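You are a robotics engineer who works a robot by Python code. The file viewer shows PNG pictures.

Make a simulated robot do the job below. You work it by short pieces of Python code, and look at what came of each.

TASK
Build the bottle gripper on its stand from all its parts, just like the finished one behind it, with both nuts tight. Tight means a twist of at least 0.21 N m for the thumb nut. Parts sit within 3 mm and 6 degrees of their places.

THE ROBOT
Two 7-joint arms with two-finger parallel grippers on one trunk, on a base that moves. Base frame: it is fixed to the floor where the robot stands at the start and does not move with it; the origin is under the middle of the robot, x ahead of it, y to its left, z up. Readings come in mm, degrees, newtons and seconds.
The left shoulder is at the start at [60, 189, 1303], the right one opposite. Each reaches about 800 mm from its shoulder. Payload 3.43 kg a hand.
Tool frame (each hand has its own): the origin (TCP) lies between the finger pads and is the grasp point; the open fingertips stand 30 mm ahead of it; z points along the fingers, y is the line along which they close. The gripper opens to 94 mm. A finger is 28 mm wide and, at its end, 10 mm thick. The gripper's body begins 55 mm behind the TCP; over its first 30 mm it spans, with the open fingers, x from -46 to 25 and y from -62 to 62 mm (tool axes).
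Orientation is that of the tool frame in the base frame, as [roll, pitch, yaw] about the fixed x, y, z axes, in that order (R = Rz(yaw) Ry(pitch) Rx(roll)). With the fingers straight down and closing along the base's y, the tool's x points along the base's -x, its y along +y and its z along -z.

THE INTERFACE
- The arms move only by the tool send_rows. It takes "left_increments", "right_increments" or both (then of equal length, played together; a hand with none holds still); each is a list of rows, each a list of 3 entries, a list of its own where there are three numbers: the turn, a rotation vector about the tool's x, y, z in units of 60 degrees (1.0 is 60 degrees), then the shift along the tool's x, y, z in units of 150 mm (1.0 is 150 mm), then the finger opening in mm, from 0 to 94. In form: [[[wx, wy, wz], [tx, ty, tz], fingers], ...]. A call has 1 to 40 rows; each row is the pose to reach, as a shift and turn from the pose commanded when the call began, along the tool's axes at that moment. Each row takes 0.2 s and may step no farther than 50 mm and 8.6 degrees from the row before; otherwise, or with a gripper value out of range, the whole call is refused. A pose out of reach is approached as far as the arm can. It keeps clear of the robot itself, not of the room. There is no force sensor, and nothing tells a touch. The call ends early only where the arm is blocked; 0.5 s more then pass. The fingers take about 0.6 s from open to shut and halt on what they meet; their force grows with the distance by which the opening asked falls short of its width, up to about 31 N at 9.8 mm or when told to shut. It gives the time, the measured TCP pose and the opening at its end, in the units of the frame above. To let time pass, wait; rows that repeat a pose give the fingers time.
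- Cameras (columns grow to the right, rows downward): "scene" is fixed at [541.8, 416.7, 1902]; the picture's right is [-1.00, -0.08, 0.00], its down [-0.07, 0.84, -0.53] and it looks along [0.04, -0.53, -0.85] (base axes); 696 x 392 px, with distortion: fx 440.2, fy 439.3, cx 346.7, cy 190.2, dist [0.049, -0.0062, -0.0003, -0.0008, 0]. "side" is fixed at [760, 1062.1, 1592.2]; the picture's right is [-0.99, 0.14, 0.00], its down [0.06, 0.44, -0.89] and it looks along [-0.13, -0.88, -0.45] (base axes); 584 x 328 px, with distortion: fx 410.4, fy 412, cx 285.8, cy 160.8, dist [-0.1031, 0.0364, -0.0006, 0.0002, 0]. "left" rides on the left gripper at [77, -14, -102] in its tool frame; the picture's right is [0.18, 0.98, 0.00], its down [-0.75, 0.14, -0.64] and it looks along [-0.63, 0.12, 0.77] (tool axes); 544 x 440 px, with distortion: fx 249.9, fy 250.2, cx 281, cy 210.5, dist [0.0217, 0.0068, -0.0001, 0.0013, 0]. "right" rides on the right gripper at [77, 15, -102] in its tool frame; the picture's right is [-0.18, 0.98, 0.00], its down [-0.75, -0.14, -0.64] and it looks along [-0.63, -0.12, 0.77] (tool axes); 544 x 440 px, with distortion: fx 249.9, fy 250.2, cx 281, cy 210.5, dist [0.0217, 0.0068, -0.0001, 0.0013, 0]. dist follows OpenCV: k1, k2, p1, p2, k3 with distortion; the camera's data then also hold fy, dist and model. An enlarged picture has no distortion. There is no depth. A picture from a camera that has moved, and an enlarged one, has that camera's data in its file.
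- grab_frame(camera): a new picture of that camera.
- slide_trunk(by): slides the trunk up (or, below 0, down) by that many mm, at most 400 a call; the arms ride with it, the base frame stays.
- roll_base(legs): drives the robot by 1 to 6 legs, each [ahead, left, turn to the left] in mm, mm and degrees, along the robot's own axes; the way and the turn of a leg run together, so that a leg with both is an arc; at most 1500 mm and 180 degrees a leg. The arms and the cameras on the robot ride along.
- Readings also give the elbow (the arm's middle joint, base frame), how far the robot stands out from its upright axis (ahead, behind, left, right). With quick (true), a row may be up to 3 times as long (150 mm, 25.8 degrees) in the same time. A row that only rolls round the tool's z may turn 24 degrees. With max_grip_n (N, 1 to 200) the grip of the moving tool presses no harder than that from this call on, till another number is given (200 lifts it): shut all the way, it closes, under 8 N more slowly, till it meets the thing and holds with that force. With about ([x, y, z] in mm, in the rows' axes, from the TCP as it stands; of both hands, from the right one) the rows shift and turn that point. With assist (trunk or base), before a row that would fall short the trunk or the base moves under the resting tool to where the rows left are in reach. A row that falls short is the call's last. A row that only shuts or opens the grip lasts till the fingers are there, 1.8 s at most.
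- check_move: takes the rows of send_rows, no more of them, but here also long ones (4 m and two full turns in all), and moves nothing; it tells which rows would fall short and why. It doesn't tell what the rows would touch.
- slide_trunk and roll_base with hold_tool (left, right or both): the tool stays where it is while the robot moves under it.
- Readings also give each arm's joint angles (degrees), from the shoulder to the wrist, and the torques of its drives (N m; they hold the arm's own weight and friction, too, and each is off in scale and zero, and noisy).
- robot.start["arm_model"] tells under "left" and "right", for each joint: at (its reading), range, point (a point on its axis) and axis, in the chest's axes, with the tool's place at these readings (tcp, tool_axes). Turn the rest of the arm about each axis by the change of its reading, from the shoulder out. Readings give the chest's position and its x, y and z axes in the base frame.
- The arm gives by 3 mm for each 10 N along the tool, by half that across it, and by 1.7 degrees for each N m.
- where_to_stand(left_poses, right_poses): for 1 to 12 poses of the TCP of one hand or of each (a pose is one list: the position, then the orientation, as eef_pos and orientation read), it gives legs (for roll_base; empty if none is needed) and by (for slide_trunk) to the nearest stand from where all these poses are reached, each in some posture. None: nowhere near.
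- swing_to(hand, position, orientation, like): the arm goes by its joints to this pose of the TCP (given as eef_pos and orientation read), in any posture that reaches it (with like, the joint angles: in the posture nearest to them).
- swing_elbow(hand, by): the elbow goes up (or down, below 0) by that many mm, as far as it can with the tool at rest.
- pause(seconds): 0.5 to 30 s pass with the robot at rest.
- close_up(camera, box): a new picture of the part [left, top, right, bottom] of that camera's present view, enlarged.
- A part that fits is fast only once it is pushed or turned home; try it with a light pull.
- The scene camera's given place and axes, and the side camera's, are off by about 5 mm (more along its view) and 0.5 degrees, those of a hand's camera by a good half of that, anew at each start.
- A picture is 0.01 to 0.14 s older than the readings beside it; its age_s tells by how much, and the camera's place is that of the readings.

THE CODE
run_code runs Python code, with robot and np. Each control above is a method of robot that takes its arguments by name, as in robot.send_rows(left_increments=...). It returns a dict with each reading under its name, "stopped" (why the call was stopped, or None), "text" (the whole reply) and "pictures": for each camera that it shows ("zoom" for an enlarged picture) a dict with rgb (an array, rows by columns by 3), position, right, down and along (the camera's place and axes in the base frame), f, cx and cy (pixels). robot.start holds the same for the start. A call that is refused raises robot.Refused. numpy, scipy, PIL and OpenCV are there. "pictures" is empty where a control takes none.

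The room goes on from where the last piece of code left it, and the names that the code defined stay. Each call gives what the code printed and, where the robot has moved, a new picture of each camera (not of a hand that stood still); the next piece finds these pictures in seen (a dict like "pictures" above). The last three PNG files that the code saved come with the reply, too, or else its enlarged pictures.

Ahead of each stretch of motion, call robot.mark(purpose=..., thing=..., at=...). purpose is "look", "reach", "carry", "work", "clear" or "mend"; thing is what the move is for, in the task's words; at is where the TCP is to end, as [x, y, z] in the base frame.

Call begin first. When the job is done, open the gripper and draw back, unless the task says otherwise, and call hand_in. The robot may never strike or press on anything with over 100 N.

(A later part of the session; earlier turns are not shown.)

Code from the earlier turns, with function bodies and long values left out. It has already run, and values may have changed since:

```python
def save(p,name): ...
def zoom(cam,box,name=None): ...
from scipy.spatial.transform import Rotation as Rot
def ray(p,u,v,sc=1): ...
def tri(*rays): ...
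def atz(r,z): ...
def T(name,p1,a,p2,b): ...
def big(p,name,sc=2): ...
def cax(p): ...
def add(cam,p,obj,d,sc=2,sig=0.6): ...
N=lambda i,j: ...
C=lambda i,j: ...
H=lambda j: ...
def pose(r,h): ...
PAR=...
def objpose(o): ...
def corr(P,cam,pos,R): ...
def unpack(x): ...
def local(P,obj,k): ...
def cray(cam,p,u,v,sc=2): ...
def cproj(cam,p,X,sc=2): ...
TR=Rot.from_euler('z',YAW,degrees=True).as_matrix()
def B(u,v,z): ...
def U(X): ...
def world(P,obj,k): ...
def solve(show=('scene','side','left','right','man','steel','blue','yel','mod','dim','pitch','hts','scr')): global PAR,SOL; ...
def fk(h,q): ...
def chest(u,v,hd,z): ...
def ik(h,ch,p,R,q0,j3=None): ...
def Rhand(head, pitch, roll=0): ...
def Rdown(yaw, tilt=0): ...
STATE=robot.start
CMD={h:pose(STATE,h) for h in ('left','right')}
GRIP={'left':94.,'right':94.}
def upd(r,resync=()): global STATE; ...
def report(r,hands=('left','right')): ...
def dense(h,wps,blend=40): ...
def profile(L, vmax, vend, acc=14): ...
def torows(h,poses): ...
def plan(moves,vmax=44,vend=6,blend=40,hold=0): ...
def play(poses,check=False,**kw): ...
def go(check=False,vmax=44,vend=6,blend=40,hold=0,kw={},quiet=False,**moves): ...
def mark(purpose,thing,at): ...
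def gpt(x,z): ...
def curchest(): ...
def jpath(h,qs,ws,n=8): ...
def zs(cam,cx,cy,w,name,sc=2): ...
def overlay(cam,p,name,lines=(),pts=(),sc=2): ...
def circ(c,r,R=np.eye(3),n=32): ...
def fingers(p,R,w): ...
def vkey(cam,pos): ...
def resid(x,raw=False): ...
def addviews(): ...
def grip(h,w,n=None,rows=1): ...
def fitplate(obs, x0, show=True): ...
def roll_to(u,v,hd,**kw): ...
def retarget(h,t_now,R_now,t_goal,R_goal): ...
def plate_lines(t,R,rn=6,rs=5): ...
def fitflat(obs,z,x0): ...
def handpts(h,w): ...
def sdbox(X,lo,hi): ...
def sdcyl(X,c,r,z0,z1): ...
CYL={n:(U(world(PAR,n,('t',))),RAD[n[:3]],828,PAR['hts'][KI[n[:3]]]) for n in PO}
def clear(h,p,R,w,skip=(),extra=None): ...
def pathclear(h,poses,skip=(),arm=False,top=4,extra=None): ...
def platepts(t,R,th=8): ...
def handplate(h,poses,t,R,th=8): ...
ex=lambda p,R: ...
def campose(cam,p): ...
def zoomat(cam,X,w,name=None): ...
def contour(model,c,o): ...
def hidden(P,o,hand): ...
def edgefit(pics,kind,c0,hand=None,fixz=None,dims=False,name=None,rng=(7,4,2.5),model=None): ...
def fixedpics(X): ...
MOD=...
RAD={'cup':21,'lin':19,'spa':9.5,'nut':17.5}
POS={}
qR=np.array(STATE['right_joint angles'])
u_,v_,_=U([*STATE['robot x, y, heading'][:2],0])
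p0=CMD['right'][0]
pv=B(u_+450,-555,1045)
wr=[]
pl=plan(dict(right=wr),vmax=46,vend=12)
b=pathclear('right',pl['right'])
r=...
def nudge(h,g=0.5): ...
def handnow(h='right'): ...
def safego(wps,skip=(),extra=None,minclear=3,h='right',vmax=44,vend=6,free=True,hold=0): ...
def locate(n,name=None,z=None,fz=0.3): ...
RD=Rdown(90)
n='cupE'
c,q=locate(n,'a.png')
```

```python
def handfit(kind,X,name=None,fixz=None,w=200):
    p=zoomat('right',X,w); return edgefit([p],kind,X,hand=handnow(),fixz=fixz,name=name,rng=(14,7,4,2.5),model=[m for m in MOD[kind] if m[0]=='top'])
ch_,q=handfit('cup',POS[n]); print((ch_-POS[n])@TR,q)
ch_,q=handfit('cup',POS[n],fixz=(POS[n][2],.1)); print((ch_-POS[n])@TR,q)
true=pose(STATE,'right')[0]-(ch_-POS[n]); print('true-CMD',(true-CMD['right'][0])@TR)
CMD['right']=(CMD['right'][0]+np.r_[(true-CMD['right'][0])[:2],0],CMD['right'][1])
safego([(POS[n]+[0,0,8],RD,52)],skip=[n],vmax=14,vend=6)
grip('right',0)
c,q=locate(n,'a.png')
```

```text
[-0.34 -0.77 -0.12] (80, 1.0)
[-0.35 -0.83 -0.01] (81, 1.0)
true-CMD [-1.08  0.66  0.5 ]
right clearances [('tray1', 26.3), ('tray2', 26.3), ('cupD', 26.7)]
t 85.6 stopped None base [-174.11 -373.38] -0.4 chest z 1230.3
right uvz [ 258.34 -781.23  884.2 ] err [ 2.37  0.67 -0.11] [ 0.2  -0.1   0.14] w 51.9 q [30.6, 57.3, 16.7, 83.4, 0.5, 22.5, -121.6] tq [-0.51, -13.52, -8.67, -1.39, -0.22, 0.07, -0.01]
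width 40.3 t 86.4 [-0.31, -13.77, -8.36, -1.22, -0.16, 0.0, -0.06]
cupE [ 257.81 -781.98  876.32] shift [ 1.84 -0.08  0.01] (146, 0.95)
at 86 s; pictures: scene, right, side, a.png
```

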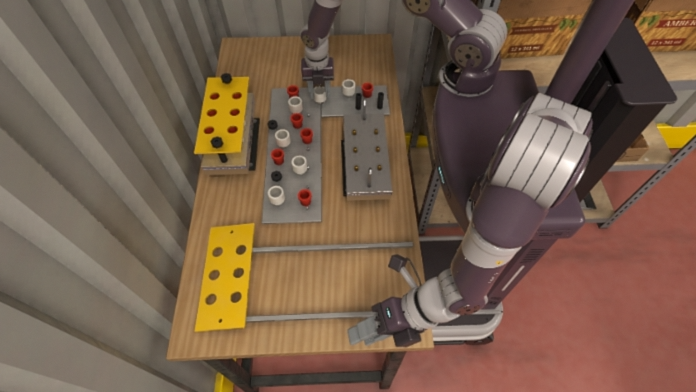

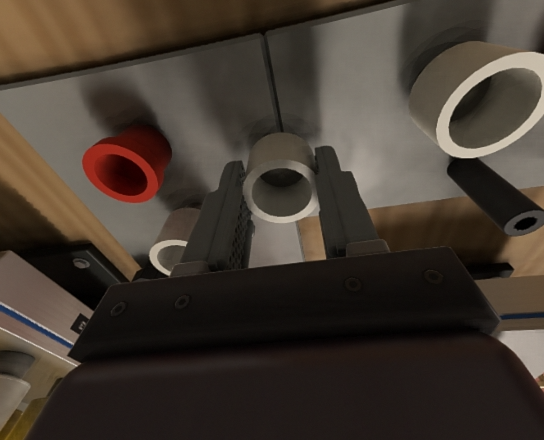

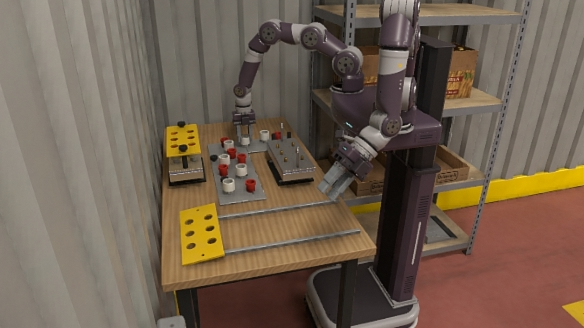

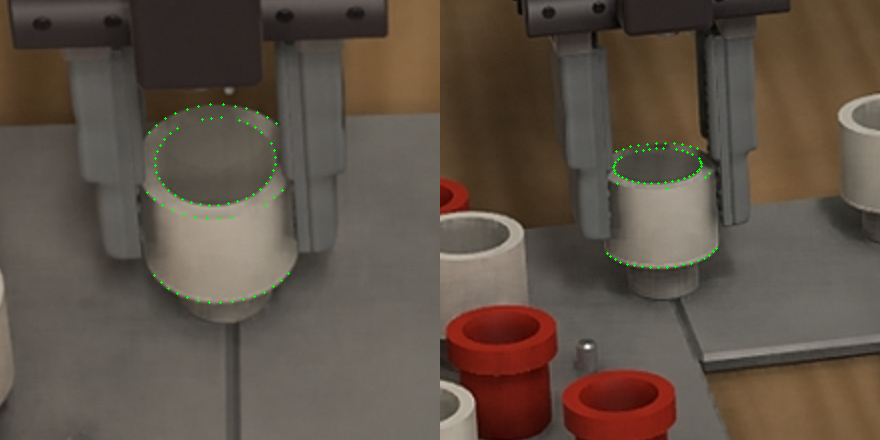

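```python
def held(kind,off):
    # points of the held part; off = top centre in the tool frame
    r={'cup':21,'lin':19,'spa':9.5,'nut':17.5}[kind]
    rings={'cup':[(21,0),(21,15),(21,31),(12,48.7)],'lin':[(19,0),(19,9),(15.4,22),(15.4,37)],'spa':[(9.5,z) for z in (0,20,40,59)],'nut':[(17.5,0),(17.5,13),(9,21)]}[kind]
    L=np.array([off+np.array([a*np.cos(t),a*np.sin(t),d]) for a,d in rings for t in np.linspace(0,2*np.pi,12,endpoint=False)])
    return lambda p,R: np.c_[U(L@R.T+p),np.zeros(len(L))]
NIP={(i,j):world(PAR,'man',N(i,j)) for i in (-1,1) for j in (-1,0,1)}; ZS=901.0
print({k:U(v) for k,v in NIP.items()})
for k,v in NIP.items(): CYL['nip%d%d'%k]=(U(v),5,890,v[2])
del CYL[n]
tgt=NIP[(-1,-1)].copy(); hov=np.r_[tgt[:2],tgt[2]+4+48.7+8]
mark('carry','white cup',np.r_[tgt[:2],ZS+48.7+8])
p=CMD['right'][0]; ex=held('cup',np.array([0,0,8.]))
safego([(np.r_[p[:2],965],RD,0,45),(B(225,-590,1003),RD,0,70),(hov+[0,0,27],RD,0,12),(hov,RD,0)],skip=['tray1','tray2'],extra=ex)
POS[n]=hov-[0,0,8]; c,q=locate(n,'a.png',fz=1.0); print('offset',(c-tgt)@TR)
```

```text
{(-1, -1): array([  94.74, -581.42,  915.14]), (-1, 0): array([  94.77, -518.49,  915.14]), (-1, 1): array([  94.81, -455.56,  915.14]), (1, -1): array([ 157.67, -581.46,  915.14]), (1, 0): array([ 157.71, -518.52,  915.14]), (1, 1): array([ 157.74, -455.59,  915.14])}
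right clearances [('table', 7.2), ('nip-1-1', 8.1), ('man', 18.1)]
t 90.1 stopped None base [-174.11 -373.38] -0.4 chest z 1224.4
right uvz [  96.81 -580.48  975.9 ] err [2.07 0.94 0.06] [-0.1  -0.    0.14] w 39.9 q [5.2, 8.2, 44.3, 126.5, -5.1, 0.7, -90.6] tq [-0.25, -6.76, -6.1, 0.37, -0.23, 0.09, 0.02]
cupE [  95.81 -579.81  967.37] shift [ 1.08  1.61 -0.47] (139, 0.91)
offset [ 1.08  1.61 52.23]
at 90 s; pictures: scene, right, side, a.png
```

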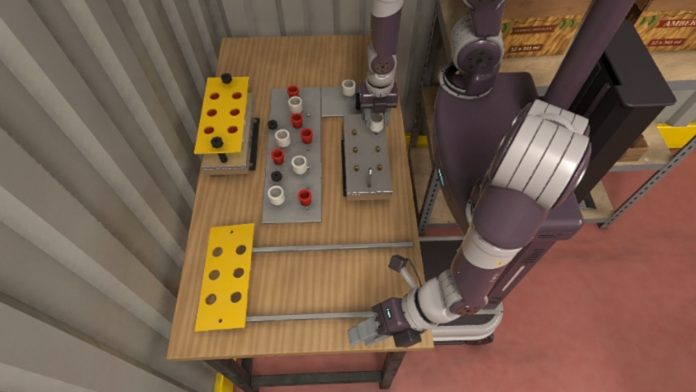

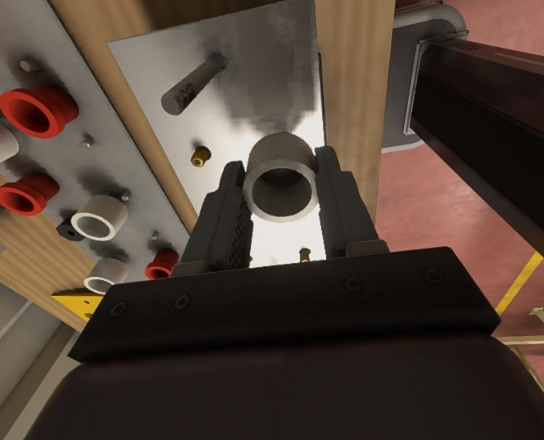

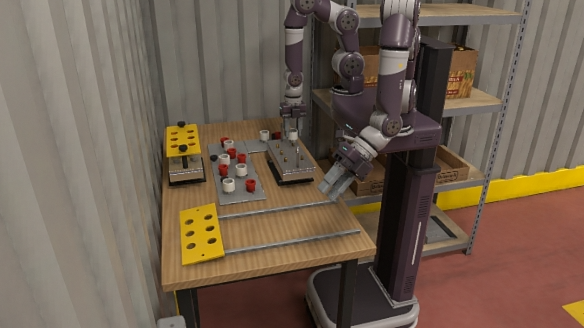

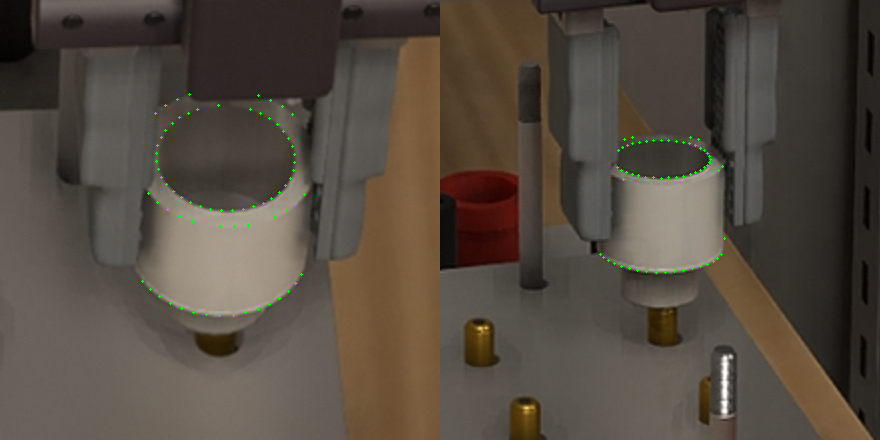

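```python
p=CMD['right'][0]-np.r_[(c-tgt)[:2],0]
r=play({'right':[(p+[0,0,z],RD,0) for z in (-0.5,-2,-4.5,-7.5,-10.5)]}); report(r,['right'])
POS[n]=np.r_[tgt[:2],c[2]-10.5]; c,q=locate(n,'a.png',fz=1.5); print('offset',(c-tgt)@TR)
```

```text
t 91.6 stopped None base [-174.1  -373.28] -0.4 chest z 1230.3
right uvz [  94.5  -582.13  964.8 ] err [-0.19  0.43 -0.57] [-0.   -0.1  -0.46] w 39.9 q [5.8, 13.4, 43.3, 126.6, -0.5, -3.5, -95.3] tq [-0.01, -6.54, -6.13, 0.84, -0.13, -0.05, 0.02]
cupE [  94.54 -581.44  955.96] shift [-0.2  -0.02 -0.91] (131, 0.95)
offset [-0.2  -0.02 40.82]
at 92 s; pictures: scene, right, side, a.png
```

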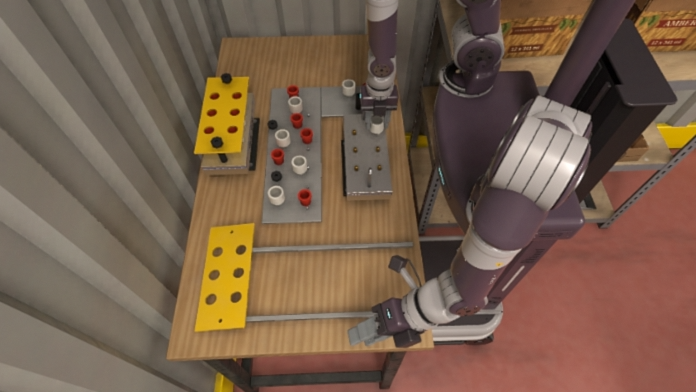

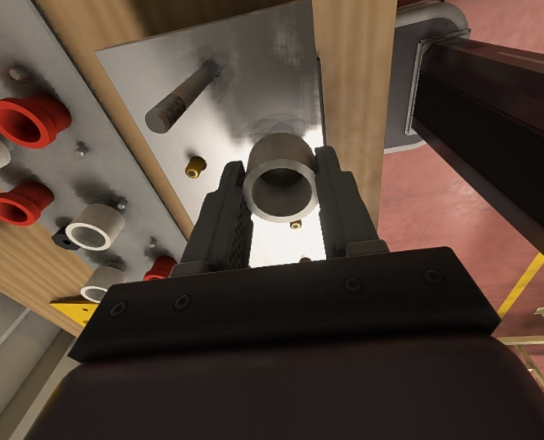

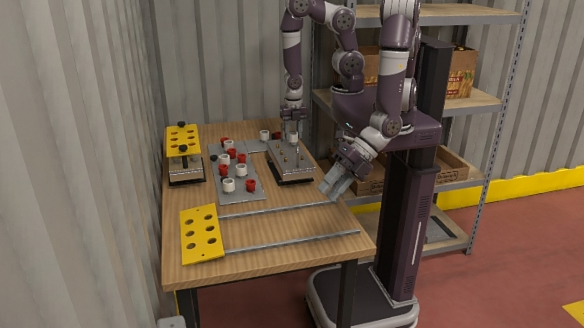

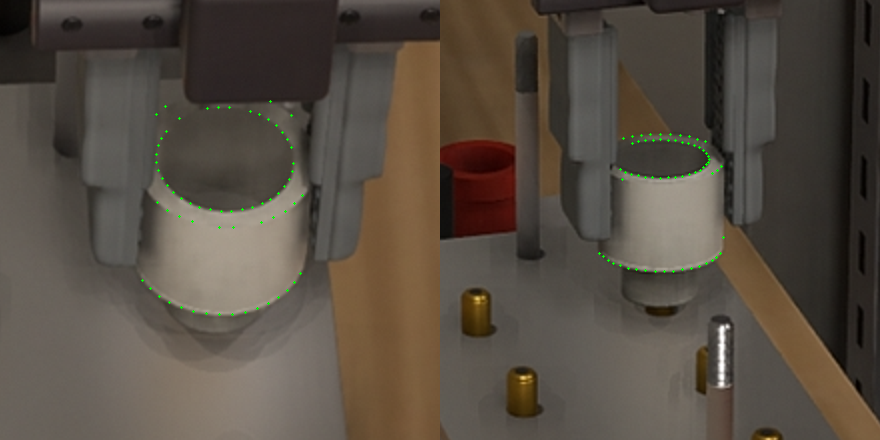

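```python
p=CMD['right'][0]; dz=c[2]-949.7
r=play({'right':[(p+[0,0,-z],RD,0) for z in (3,6,9,dz+5)]}); report(r,['right'])
POS[n]=np.r_[tgt[:2],949.7]; c,q=locate(n,'a.png',fz=2); print('offset',(c-tgt)@TR)
D1=zoomat('side',tgt,97,'b.png')
```

```text
t 92.6 stopped None base [-174.11 -373.38] -0.4 chest z 1229.8
right uvz [  93.73 -581.84  958.8 ] err [-0.96  0.72  4.69] [-0.1  -0.1  -0.56] w 39.9 q [5.6, 15.1, 43.7, 125.6, 1.0, -4.4, -96.5] tq [-0.41, -3.05, -3.17, 1.94, -0.59, 0.19, 0.15]
cupE [  94.73 -581.69  949.98] shift [-0.01 -0.27  0.28] (128, 0.94)
offset [-0.01 -0.27 34.84]
at 93 s; pictures: scene, right, side, a.png, b.png
```

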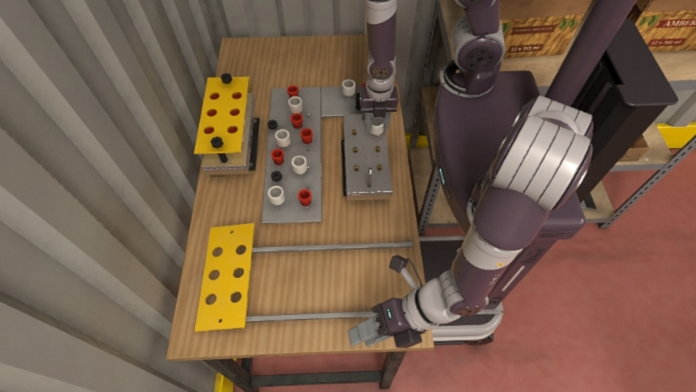

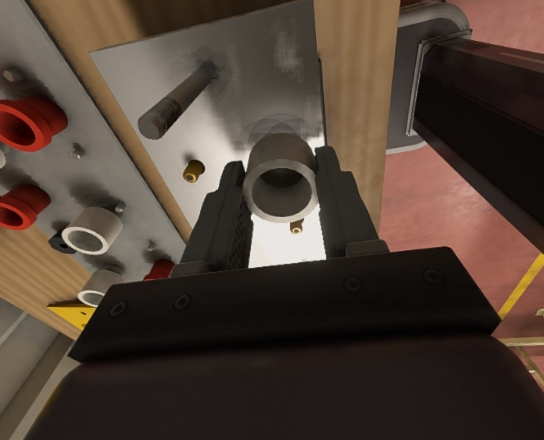

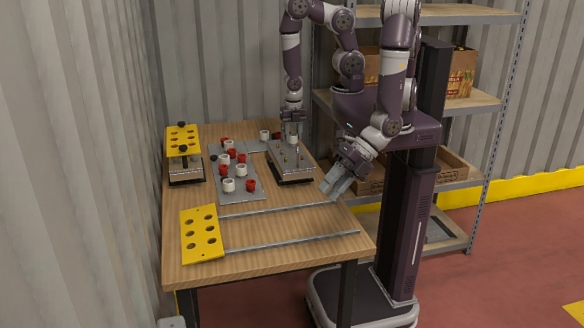

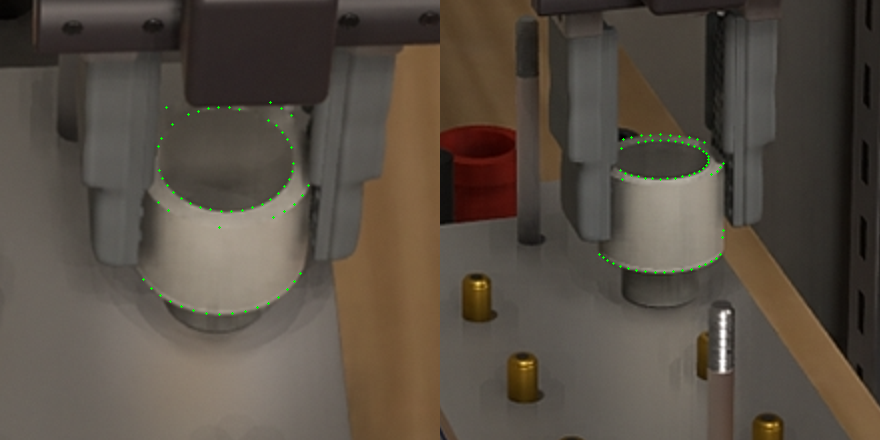

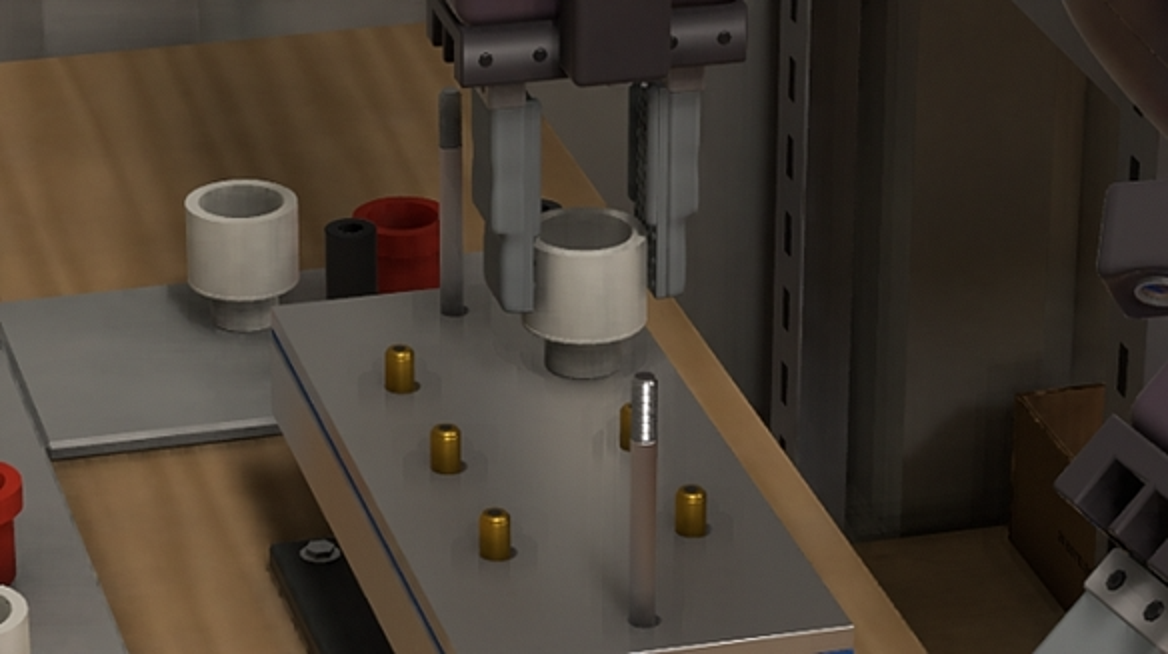

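```python
p=CMD['right'][0]; pseat=p+[0,0,4.7]
mark('work','white cup',pseat)
r=play({'right':[(p+[0,0,z],RD,0) for z in (4.7,7.7)]}); report(r,['right'])
c,q=locate(n,None,fz=2); print('offset',(c-tgt)@TR)
D1=zoomat('side',tgt,97,'b.png')
```

```text
t 93.2 stopped None base [-174.11 -373.38] -0.3 chest z 1228.8
right uvz [  93.83 -581.85  958.8 ] err [-0.86  0.71 -3.01] [-0.1   0.   -0.46] w 39.9 q [5.5, 14.7, 43.7, 126.0, 1.1, -4.4, -96.5] tq [0.33, -7.96, -7.4, 1.33, -0.85, -0.04, 0.35]
cupE [  94.74 -581.75  949.98] shift [ 0.   -0.33  0.28] (125, 0.94)
offset [ 0.   -0.33 34.84]
at 93 s; pictures: scene, side, b.png
```

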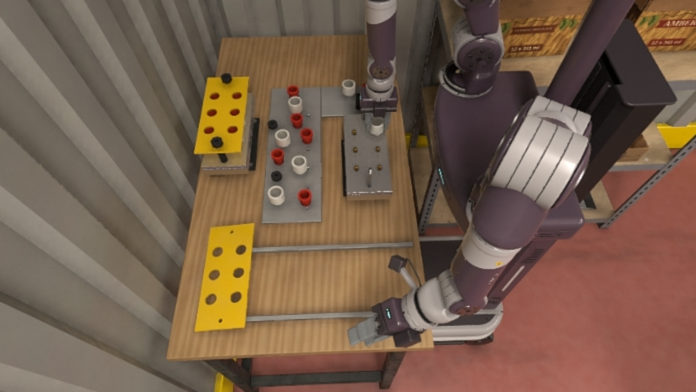

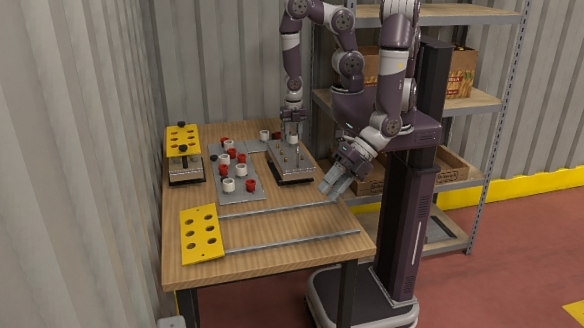

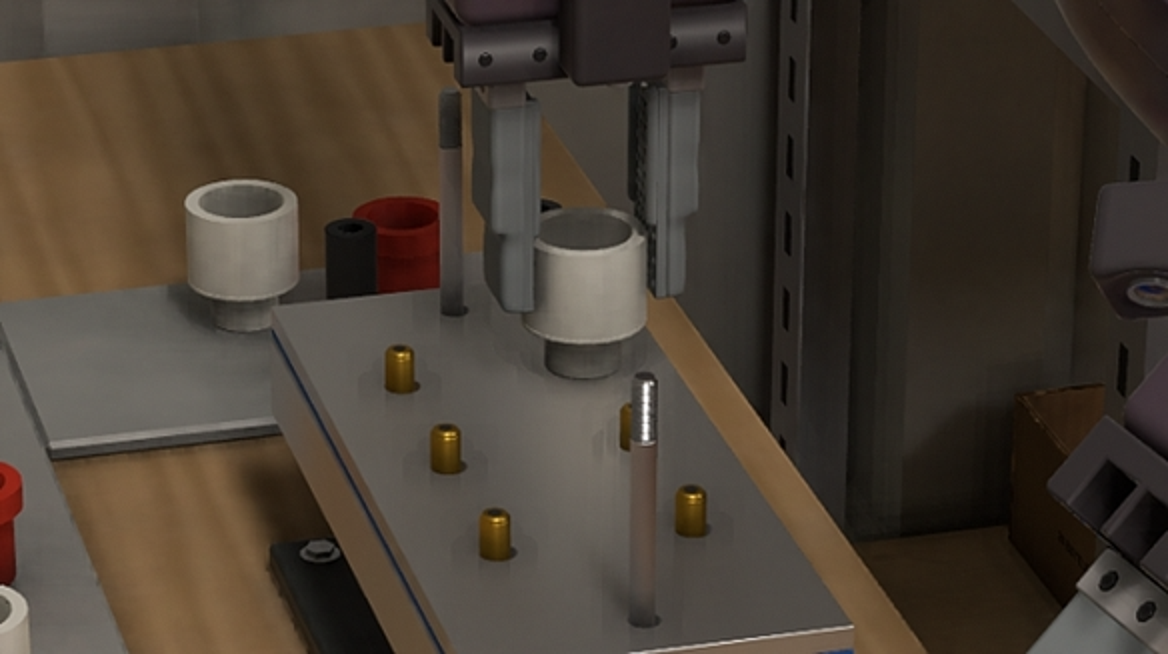

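```python
SEAT={}
def release(n,w,zneutral,kind):
    p=CMD['right'][0].copy(); p[2]=zneutral
    r=play({'right':[(p,CMD['right'][1],w)]*2})
    CYL[n]=(U(POS[n]),RAD[kind],901,POS[n][2]); SEAT[n]=POS[n].copy()
    assert r['right_gripper_width']>w-2
def fetch(n,thing,yaw,w,dz,via=(),zup=1000,prev=None):
    c,q=locate(n); assert np.linalg.norm((c-POS[n])[:2])<1.5 and q[1]>.75,'moved?'
    R=Rdown(yaw); g=POS[n]+[0,0,dz]; p=CMD['right'][0]; top=POS[n][2]
    mark('reach',thing,g)
    wps=[(np.r_[p[:2],zup],CMD['right'][1],GRIP['right'],18)]+list(via)+[(np.r_[g[:2],top+62],R,w,24),(g,R,w)]
    safego(wps,skip=['tray1','tray2','table'],vend=7,minclear=2)
    c,q=locate(n); e=(pose(STATE,'right')[0]-c)@R; print('hand-part in tool',e)
    assert np.linalg.norm((c-POS[n])[:2])<1.5 and abs(e[1])<3.5 and abs(e[0])<4
    r=grip('right',0); del CYL[n]
    return r
def cup_place(n,key,via=(),zlift=965):
    tgt=NIP[key]; hov=np.r_[tgt[:2],tgt[2]+4+48.7+8]
    mark('carry','white cup',np.r_[tgt[:2],958.5])
    p,R=CMD['right']; ex=held('cup',np.array([0,0,8.]))
    safego([(np.r_[p[:2],zlift],R,0,40)]+list(via)+[(hov+[0,0,27],RD,0,12),(hov,RD,0)],skip=['tray1','tray2','table'],extra=ex)
    POS[n]=pose(STATE,'right')[0]-[0,0,8.5]; c,q=locate(n,'a.png',fz=1.0); print('offset',(c-tgt)@TR)
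    assert q[1]>.8 and np.linalg.norm((c-tgt)[:2])<4 and abs(c[2]-967.5)<2.5
    p=CMD['right'][0]-np.r_[(c-tgt)[:2],0]; D=c[2]-950
    r=play({'right':[(p-[0,0,z],RD,0) for z in (0.5,2,4.5,8,12,16,D+2,D+5.5)]}); report(r,['right'])
    POS[n]=np.r_[tgt[:2],950]; c,q=locate(n,'b.png',fz=2); print('seated',(c-POS[n])@TR)
    assert abs(c[2]-950)<0.9 and np.linalg.norm((c-tgt)[:2])<1
    POS[n]=c; mark('clear','white cup',np.r_[tgt[:2],1000]); release(n,52,p[2]-D,'cup')
POS[n]=c; mark('clear','white cup',pseat+[0,0,45]); release(n,52,pseat[2],'cup')
fetch('cupF','white cup',30,52,8,via=[(B(135,-690,1030),Rdown(65),52,50)],zup=1028)
cup_place('cupF',(1,-1),via=[(B(195,-670,1005),Rdown(80),0,50)],zlift=975)
```

```text
cupF [ 164.6  -807.31  876.63] shift [-0.05 -0.05 -0.01] (223, 0.96)
right clearances [('cupE', 4.5), ('cupF', 4.5), ('spaA', 14.5)]
t 97.5 stopped None base [-174.11 -373.38] -0.4 chest z 1230.1
right uvz [ 164.5  -807.43  884.2 ] err [-0.15 -0.18 -0.44] [-0.17 -0.1  -0.16] w 52.3 q [41.3, 44.9, 31.9, 90.1, -0.4, 12.7, -71.2] tq [-0.54, -12.22, -7.99, -0.33, -0.15, 0.07, -0.03]
cupF [ 164.58 -807.23  876.62] shift [-0.07  0.03 -0.01] (117, 0.92)
hand-part in tool [ 0.18 -0.14 -7.58]
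width 40.9 t 98.5 [-0.33, -12.08, -7.83, -0.35, -0.16, 0.03, -0.03]
right clearances [('nip1-1', 8.1), ('man', 18.1), ('linF', 20.9)]
t 101.9 stopped None base [-174.11 -373.38] -0.4 chest z 1231.2
right uvz [ 156.07 -582.36  977.1 ] err [-1.6  -0.9   1.26] [-0.2   0.1  -0.06] w 40.9 q [4.3, 17.6, 37.4, 116.8, -0.2, 8.3, -94.3] tq [-0.2, -8.04, -6.95, -0.02, -0.16, -0.04, -0.01]
cupF [ 157.41 -581.61  969.04] shift [1.34 0.75 0.44] (143, 0.92)
offset [-0.26 -0.15 53.9 ]
t 103.7 stopped None base [-174.11 -373.38] -0.4 chest z 1232.1
right uvz [ 157.47 -580.7   958.3 ] err [0.34 1.05 6.37] [-0.1  -0.1  -0.16] w 40.9 q [4.0, 21.0, 39.1, 114.6, -1.3, 5.2, -93.0] tq [-2.35, -4.63, -3.82, 1.51, -0.15, 0.17, 0.13]
cupF [ 157.39 -581.33  949.69] shift [-0.28  0.13 -0.31] (131, 0.92)
seated [-0.28  0.13 -0.31]
at 105 s; pictures: scene, right, side, a.png, b.png
```

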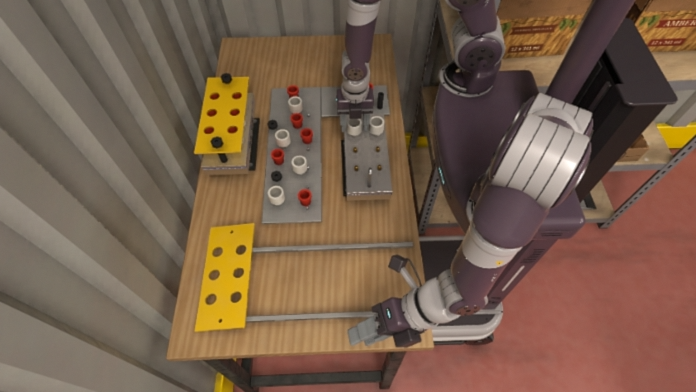

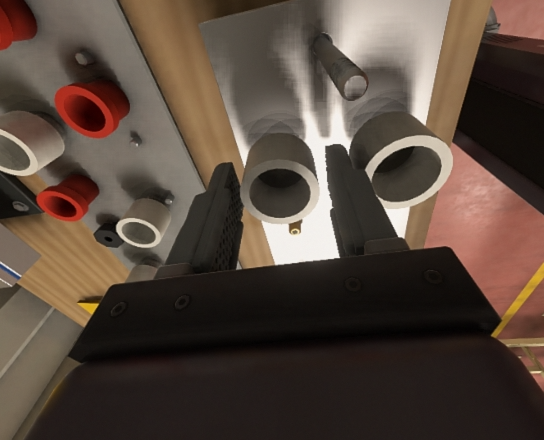

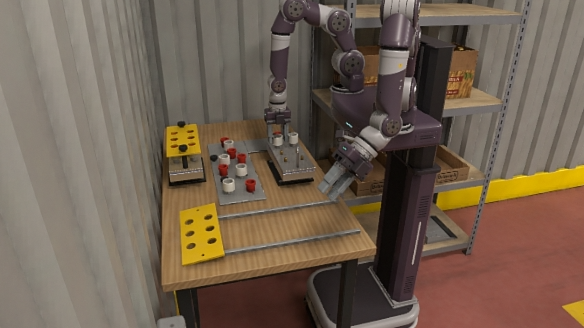

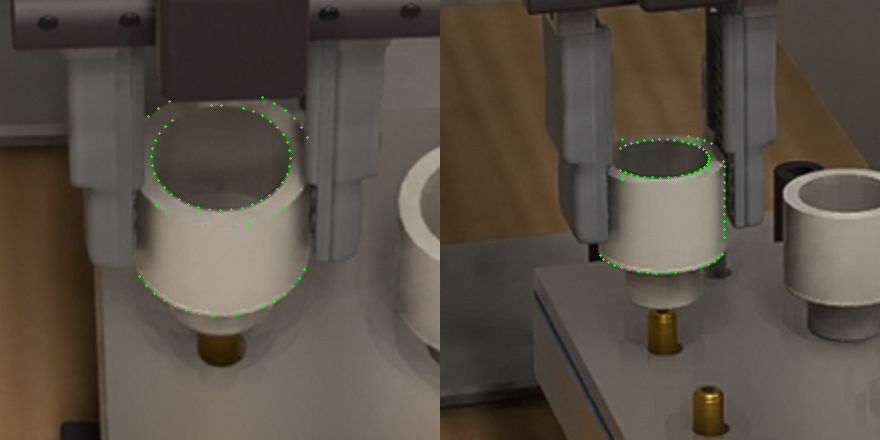

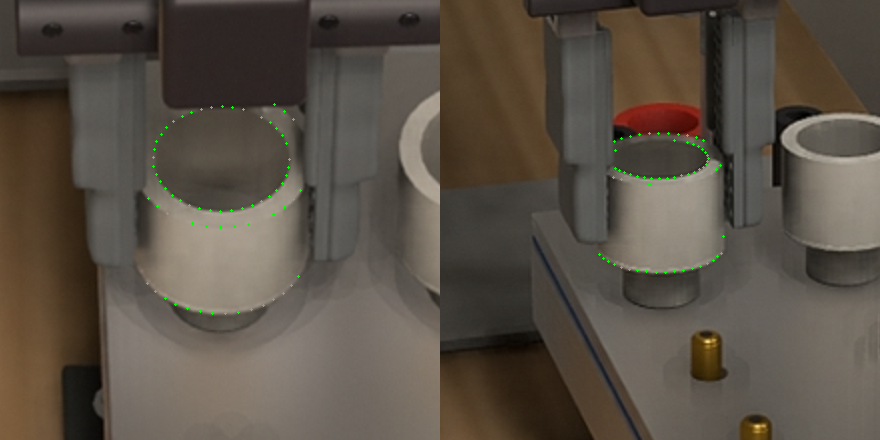

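```python
def tug(n,p,zneutral):
    z0=pose(STATE,'right')[0][2]; p=p.copy(); p[2]=z0-(pose(STATE,'right')[0][2]-CMD['right'][0][2])*0+0
    p[2]=zneutral+3.5
    r=play({'right':[(p,CMD['right'][1],0)]}); c,q=locate(n,None,fz=2); z1=pose(r,'right')[0][2]
    print('tug: hand rose',round(z1-z0,1),'lag',round(z1-p[2],1),'part rose',round(c[2]-POS[n][2],1)); return c[2]-POS[n][2]
def cup_place(n,key,via=(),zlift=965):
    tgt=NIP[key]; hov=np.r_[tgt[:2],tgt[2]+4+48.7+8]
    mark('carry','white cup',np.r_[tgt[:2],958.5])
    p,R=CMD['right']; ex=held('cup',np.array([0,0,8.]))
    safego([(np.r_[p[:2],zlift],R,0,40)]+list(via)+[(hov+[0,0,27],RD,0,12),(hov,RD,0)],skip=['tray1','tray2','table'],extra=ex)
    POS[n]=pose(STATE,'right')[0]-[0,0,8.5]; c,q=locate(n,'a.png',fz=1.0); print('offset',(c-tgt)@TR)
    assert q[1]>.8 and np.linalg.norm((c-tgt)[:2])<4 and abs(c[2]-967.5)<2.7
    p=CMD['right'][0]-np.r_[(c-tgt)[:2],0]; D=c[2]-950
    r=play({'right':[(p-[0,0,z],RD,0) for z in (0.5,2,4.5,8,12,16,D+2,D+5.5)]}); report(r,['right'])
    POS[n]=np.r_[tgt[:2],950]; c,q=locate(n,'b.png',fz=2); print('seated',(c-POS[n])@TR)
    assert abs(c[2]-950)<0.9 and np.linalg.norm((c-tgt)[:2])<1
    POS[n]=c; assert tug(n,p,p[2]-D)<0.6
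    mark('clear','white cup',np.r_[tgt[:2],1000]); release(n,52,CMD['right'][0][2],'cup')
fetch('cupD','white cup',90,52,8,zup=1005)
cup_place('cupD',(-1,0),via=[(B(250,-525,1003),RD,0,70)])
fetch('cupC','white cup',90,52,8,zup=1005)
cup_place('cupC',(1,0),via=[(B(250,-525,1003),RD,0,60)])
```

```text
cupD [ 334.23 -738.61  876.49] shift [-0.01 -0.04 -0.03] (224, 0.93)
right clearances [('cupF', 4.2), ('cupD', 4.5), ('cupE', 4.9)]
t 108.2 stopped None base [-174.11 -373.38] -0.4 chest z 1230.5
right uvz [ 332.85 -739.14  883.  ] err [-1.39 -0.57 -1.53] [-0.    0.    0.04] w 51.6 q [21.6, 61.6, 19.5, 65.4, 0.0, 33.5, -111.9] tq [0.12, -14.66, -9.7, -2.12, -0.21, 0.05, -0.09]
cupD [ 334.23 -738.58  876.5 ] shift [-0.01 -0.01 -0.02] (201, 0.91)
hand-part in tool [ 0.56  1.38 -6.5 ]
width 39.8 t 108.8 [-0.28, -14.76, -9.42, -2.2, -0.16, 0.06, -0.05]
right clearances [('nip-10', 8.1), ('linD', 16.8), ('man', 18.1)]
t 112.4 stopped None base [-174.11 -373.38] -0.4 chest z 1230.2
right uvz [  96.03 -518.9   976.3 ] err [ 1.26 -0.41  0.46] [-0.    0.1   0.04] w 39.8 q [-11.7, 8.2, 46.2, 124.3, 1.3, 1.6, -80.0] tq [-0.04, -6.64, -5.98, 0.48, -0.18, 0.0, -0.06]
cupD [  96.19 -517.19  969.67] shift [0.16 1.71 1.87] (131, 0.95)
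offset [ 1.42  1.3  54.53]
t 114.3 stopped None base [-174.11 -373.38] -0.4 chest z 1234.8
right uvz [  93.79 -517.34  957.6 ] err [-0.19  2.65  6.7 ] [-0.1  -0.2  -0.06] w 39.8 q [-11.3, 15.2, 45.9, 123.3, -0.6, -4.6, -78.4] tq [-0.53, -3.59, -2.11, 1.97, 0.32, 0.02, -0.22]
cupD [  94.78 -518.42  950.19] shift [0.   0.07 0.19] (111, 0.93)
seated [0.   0.07 0.19]
cupD [  94.82 -518.55  950.17] shift [ 0.04 -0.13 -0.02] (112, 0.93)
tug: hand rose 0.0 lag -2.3 part rose -0.0
cupC [ 368.98 -605.98  876.87] shift [-0.02  0.15  0.06] (225, 0.95)
right clearances [('cupF', -2.1), ('cupD', 3.8), ('cupC', 4.5)]
Traceback (most recent call last):
  File "code67", line 22, in <module>
    fetch('cupC','white cup',90,52,8,zup=1005)
    ~~~~~^^^^^^^^^^^^^^^^^^^^^^^^^^^^^^^^^^^^^
  File "code66", line 13, in fetch
    safego(wps,skip=['tray1','tray2','table'],vend=7,minclear=2)
    ~~~~~~^^^^^^^^^^^^^^^^^^^^^^^^^^^^^^^^^^^^^^^^^^^^^^^^^^^^^^
  File "code60", line 10, in safego
    assert min(b.values())>minclear,'too close'
           ^^^^^^^^^^^^^^^^^^^^^^^^
AssertionError: too close
at 116 s; pictures: scene, right, side, a.png, b.png
```

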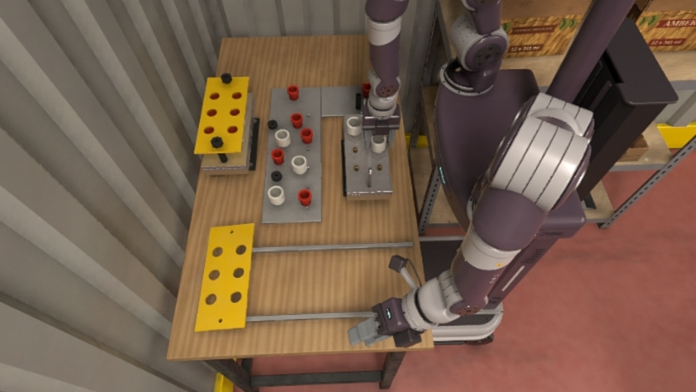

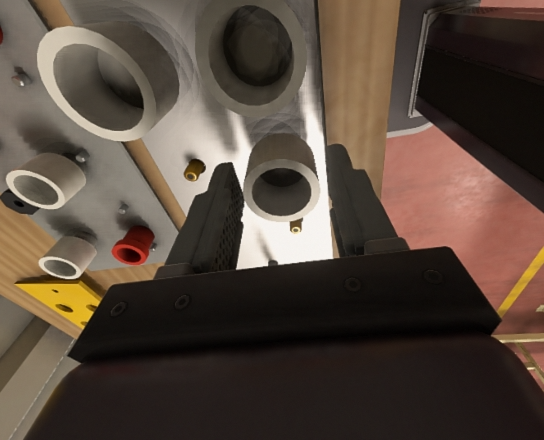

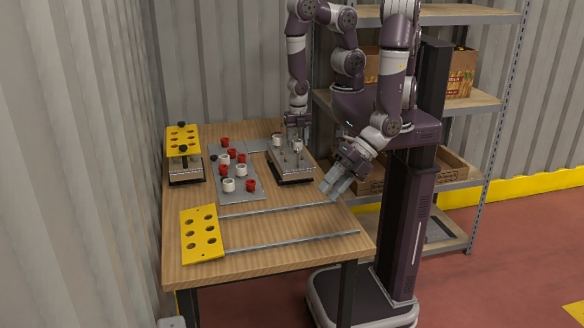

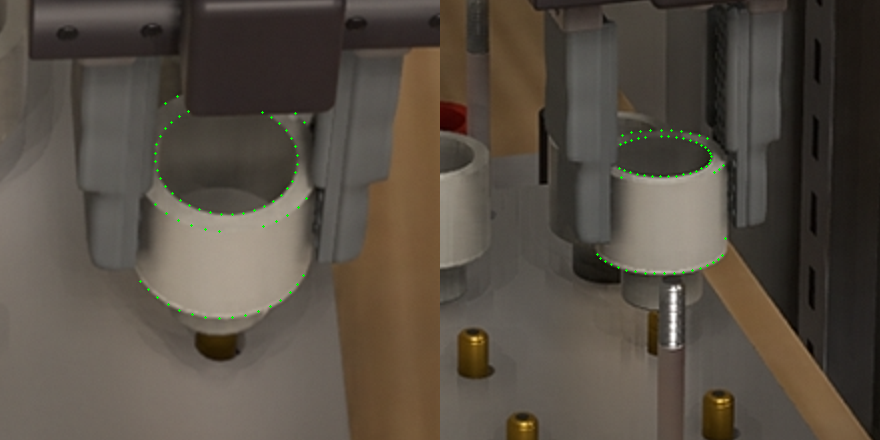

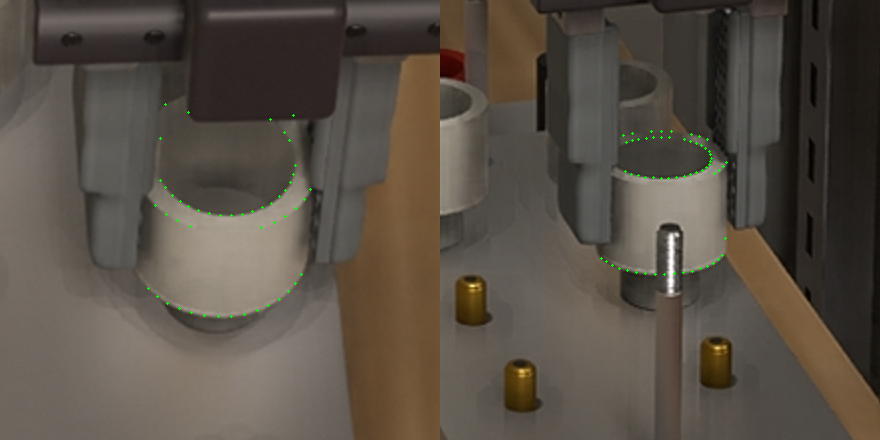

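```python
def outvia(n,z=1000,w=52,yaw=90):
    p=U(CMD['right'][0]); g=U(POS[n]); f=(222-p[0])/(g[0]-p[0]); return [(B(222,p[1]+f*(g[1]-p[1]),z),Rdown(yaw),w,40)]
fetch('cupC','white cup',90,52,8,via=outvia('cupC'),zup=1005)
cup_place('cupC',(1,0),via=[(B(250,-525,1003),RD,0,60)])
fetch('cupB','white cup',90,52,8,via=outvia('cupB'),zup=1005)
cup_place('cupB',(-1,1),via=[(B(235,-458,1003),RD,0,60)])
```

```text
cupC [ 368.98 -605.96  876.88] shift [-0.02  0.18  0.08] (226, 0.95)
right clearances [('cupD', 3.8), ('cupC', 4.5), ('linC', 15.0)]
t 118.5 stopped None base [-174.11 -373.38] -0.4 chest z 1233.4
right uvz [ 369.55 -603.51  884.8 ] err [ 0.54  2.63 -0.01] [-0.   -0.1  -0.16] w 51.5 q [5.1, 62.7, 19.2, 63.9, 0.2, 33.9, -95.5] tq [-0.64, -15.16, -9.21, -1.66, -0.18, -0.03, -0.03]
cupC [ 368.99 -605.97  876.87] shift [-0.01  0.16  0.06] (187, 0.88)
hand-part in tool [-2.46 -0.55 -7.93]
width 40.5 t 119.5 [-0.43, -15.13, -9.35, -1.99, -0.15, 0.0, -0.06]
right clearances [('nip10', 8.1), ('man', 18.1), ('cupF', 20.8)]
t 122.2 stopped None base [-174.11 -373.38] -0.4 chest z 1235.3
right uvz [ 156.57 -518.41  976.2 ] err [-1.14  0.12  0.36] [-0.1   0.2  -0.06] w 40.5 q [-9.0, 17.3, 39.6, 114.8, -0.3, 8.3, -81.0] tq [-0.45, -8.81, -6.93, -0.02, -0.08, -0.03, -0.06]
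cupC [ 156.89 -520.13  967.58] shift [ 0.33 -1.72 -0.12] (126, 0.95)
offset [-0.81 -1.61 52.44]
t 124.1 stopped None base [-174.11 -373.38] -0.4 chest z 1235.2
right uvz [ 157.42 -517.09  959.  ] err [-0.53 -0.24  6.06] [-0.1   0.2  -0.06] w 40.5 q [-9.1, 20.8, 40.9, 112.3, -0.1, 6.2, -81.0] tq [-0.67, -5.8, -4.93, 0.36, -0.24, -0.41, 0.03]
cupC [ 157.93 -518.41  949.77] shift [ 0.22  0.11 -0.23] (117, 0.95)
seated [ 0.22  0.11 -0.23]
cupC [ 158.29 -518.32  952.57] shift [0.36 0.09 2.79] (120, 0.96)
tug: hand rose 3.8 lag 0.9 part rose 2.8
Traceback (most recent call last):
  File "code68", line 5, in <module>
    cup_place('cupC',(1,0),via=[(B(250,-525,1003),RD,0,60)])
    ~~~~~~~~~^^^^^^^^^^^^^^^^^^^^^^^^^^^^^^^^^^^^^^^^^^^^^^^
  File "code67", line 18, in cup_place
    POS[n]=c; assert tug(n,p,p[2]-D)<0.6
                     ^^^^^^^^^^^^^^^^^^^
AssertionError
at 125 s; pictures: scene, right, side, a.png, b.png
```

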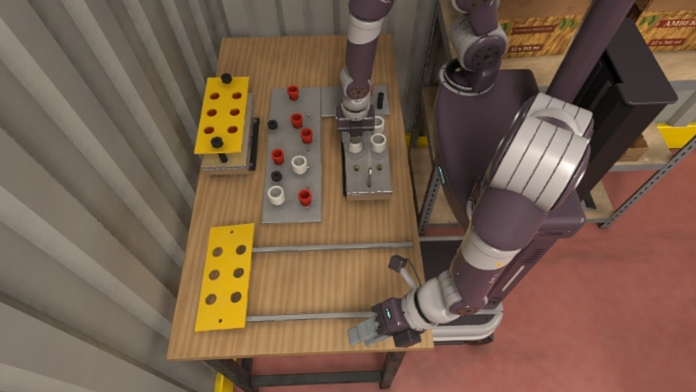

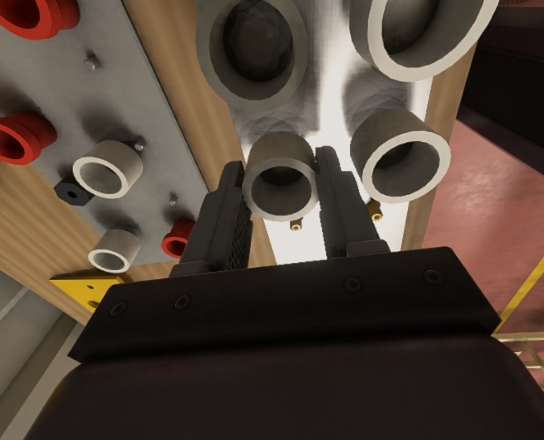

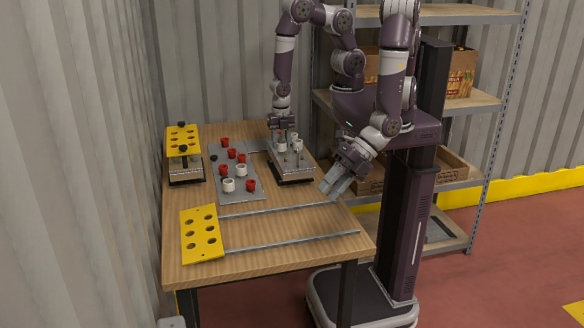

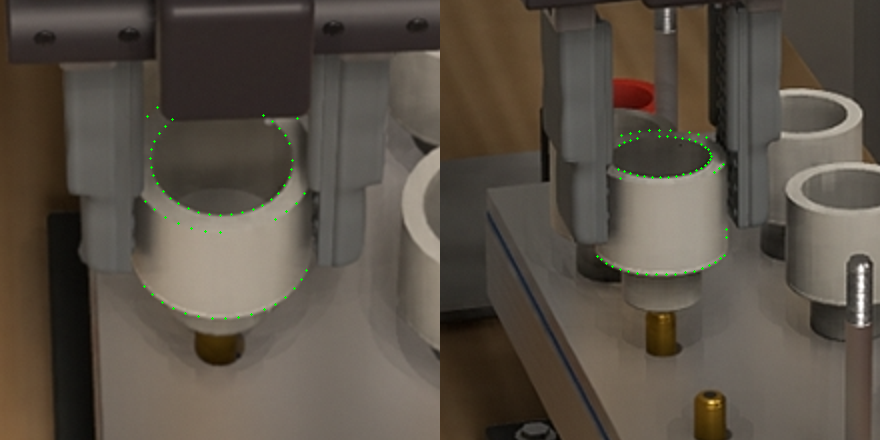

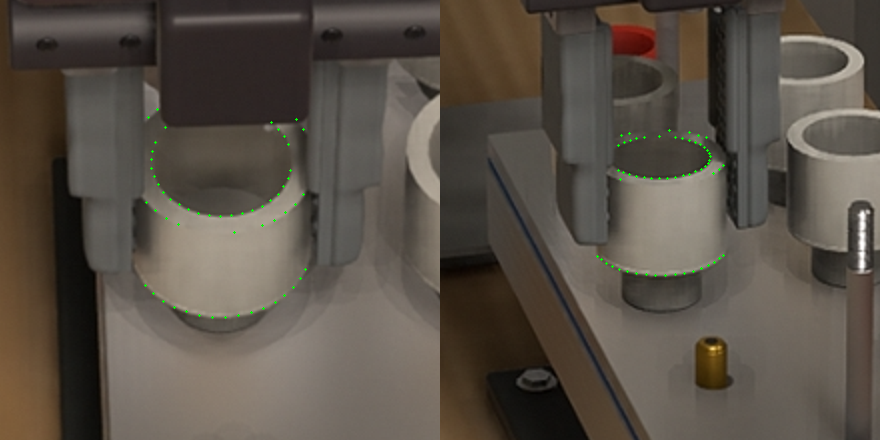

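```python
n='cupC'; p=CMD['right'][0].copy(); zn=p[2]-3.0
mark('work','white cup',np.r_[p[:2],zn])
r=play({'right':[(np.r_[p[:2],zn-z],RD,0) for z in (1,5,9,10)]}); report(r,['right'])
c,q=locate(n,None,fz=2); POS[n]=c
print(tug(n,p,zn))
```

```text
t 125.9 stopped None base [-174.11 -373.38] -0.4 chest z 1234.8
right uvz [ 157.5  -518.21  958.3 ] err [-0.45 -1.35  9.36] [-0.2   0.1  -0.06] w 40.5 q [-9.1, 20.8, 41.0, 112.2, -1.0, 6.0, -80.1] tq [-1.38, -3.31, -2.81, 1.08, -0.12, -0.48, 0.06]
cupC [ 158.1  -518.54  949.45] shift [ 0.17 -0.13 -0.32] (120, 0.95)
cupC [ 158.24 -518.65  954.74] shift [ 0.14 -0.11  5.28] (121, 0.94)
tug: hand rose 5.8 lag 1.7 part rose 5.3
5.283920043903777
at 126 s; pictures: scene, side, 304_zoom.png, 306_zoom.png, 307_zoom.png
```

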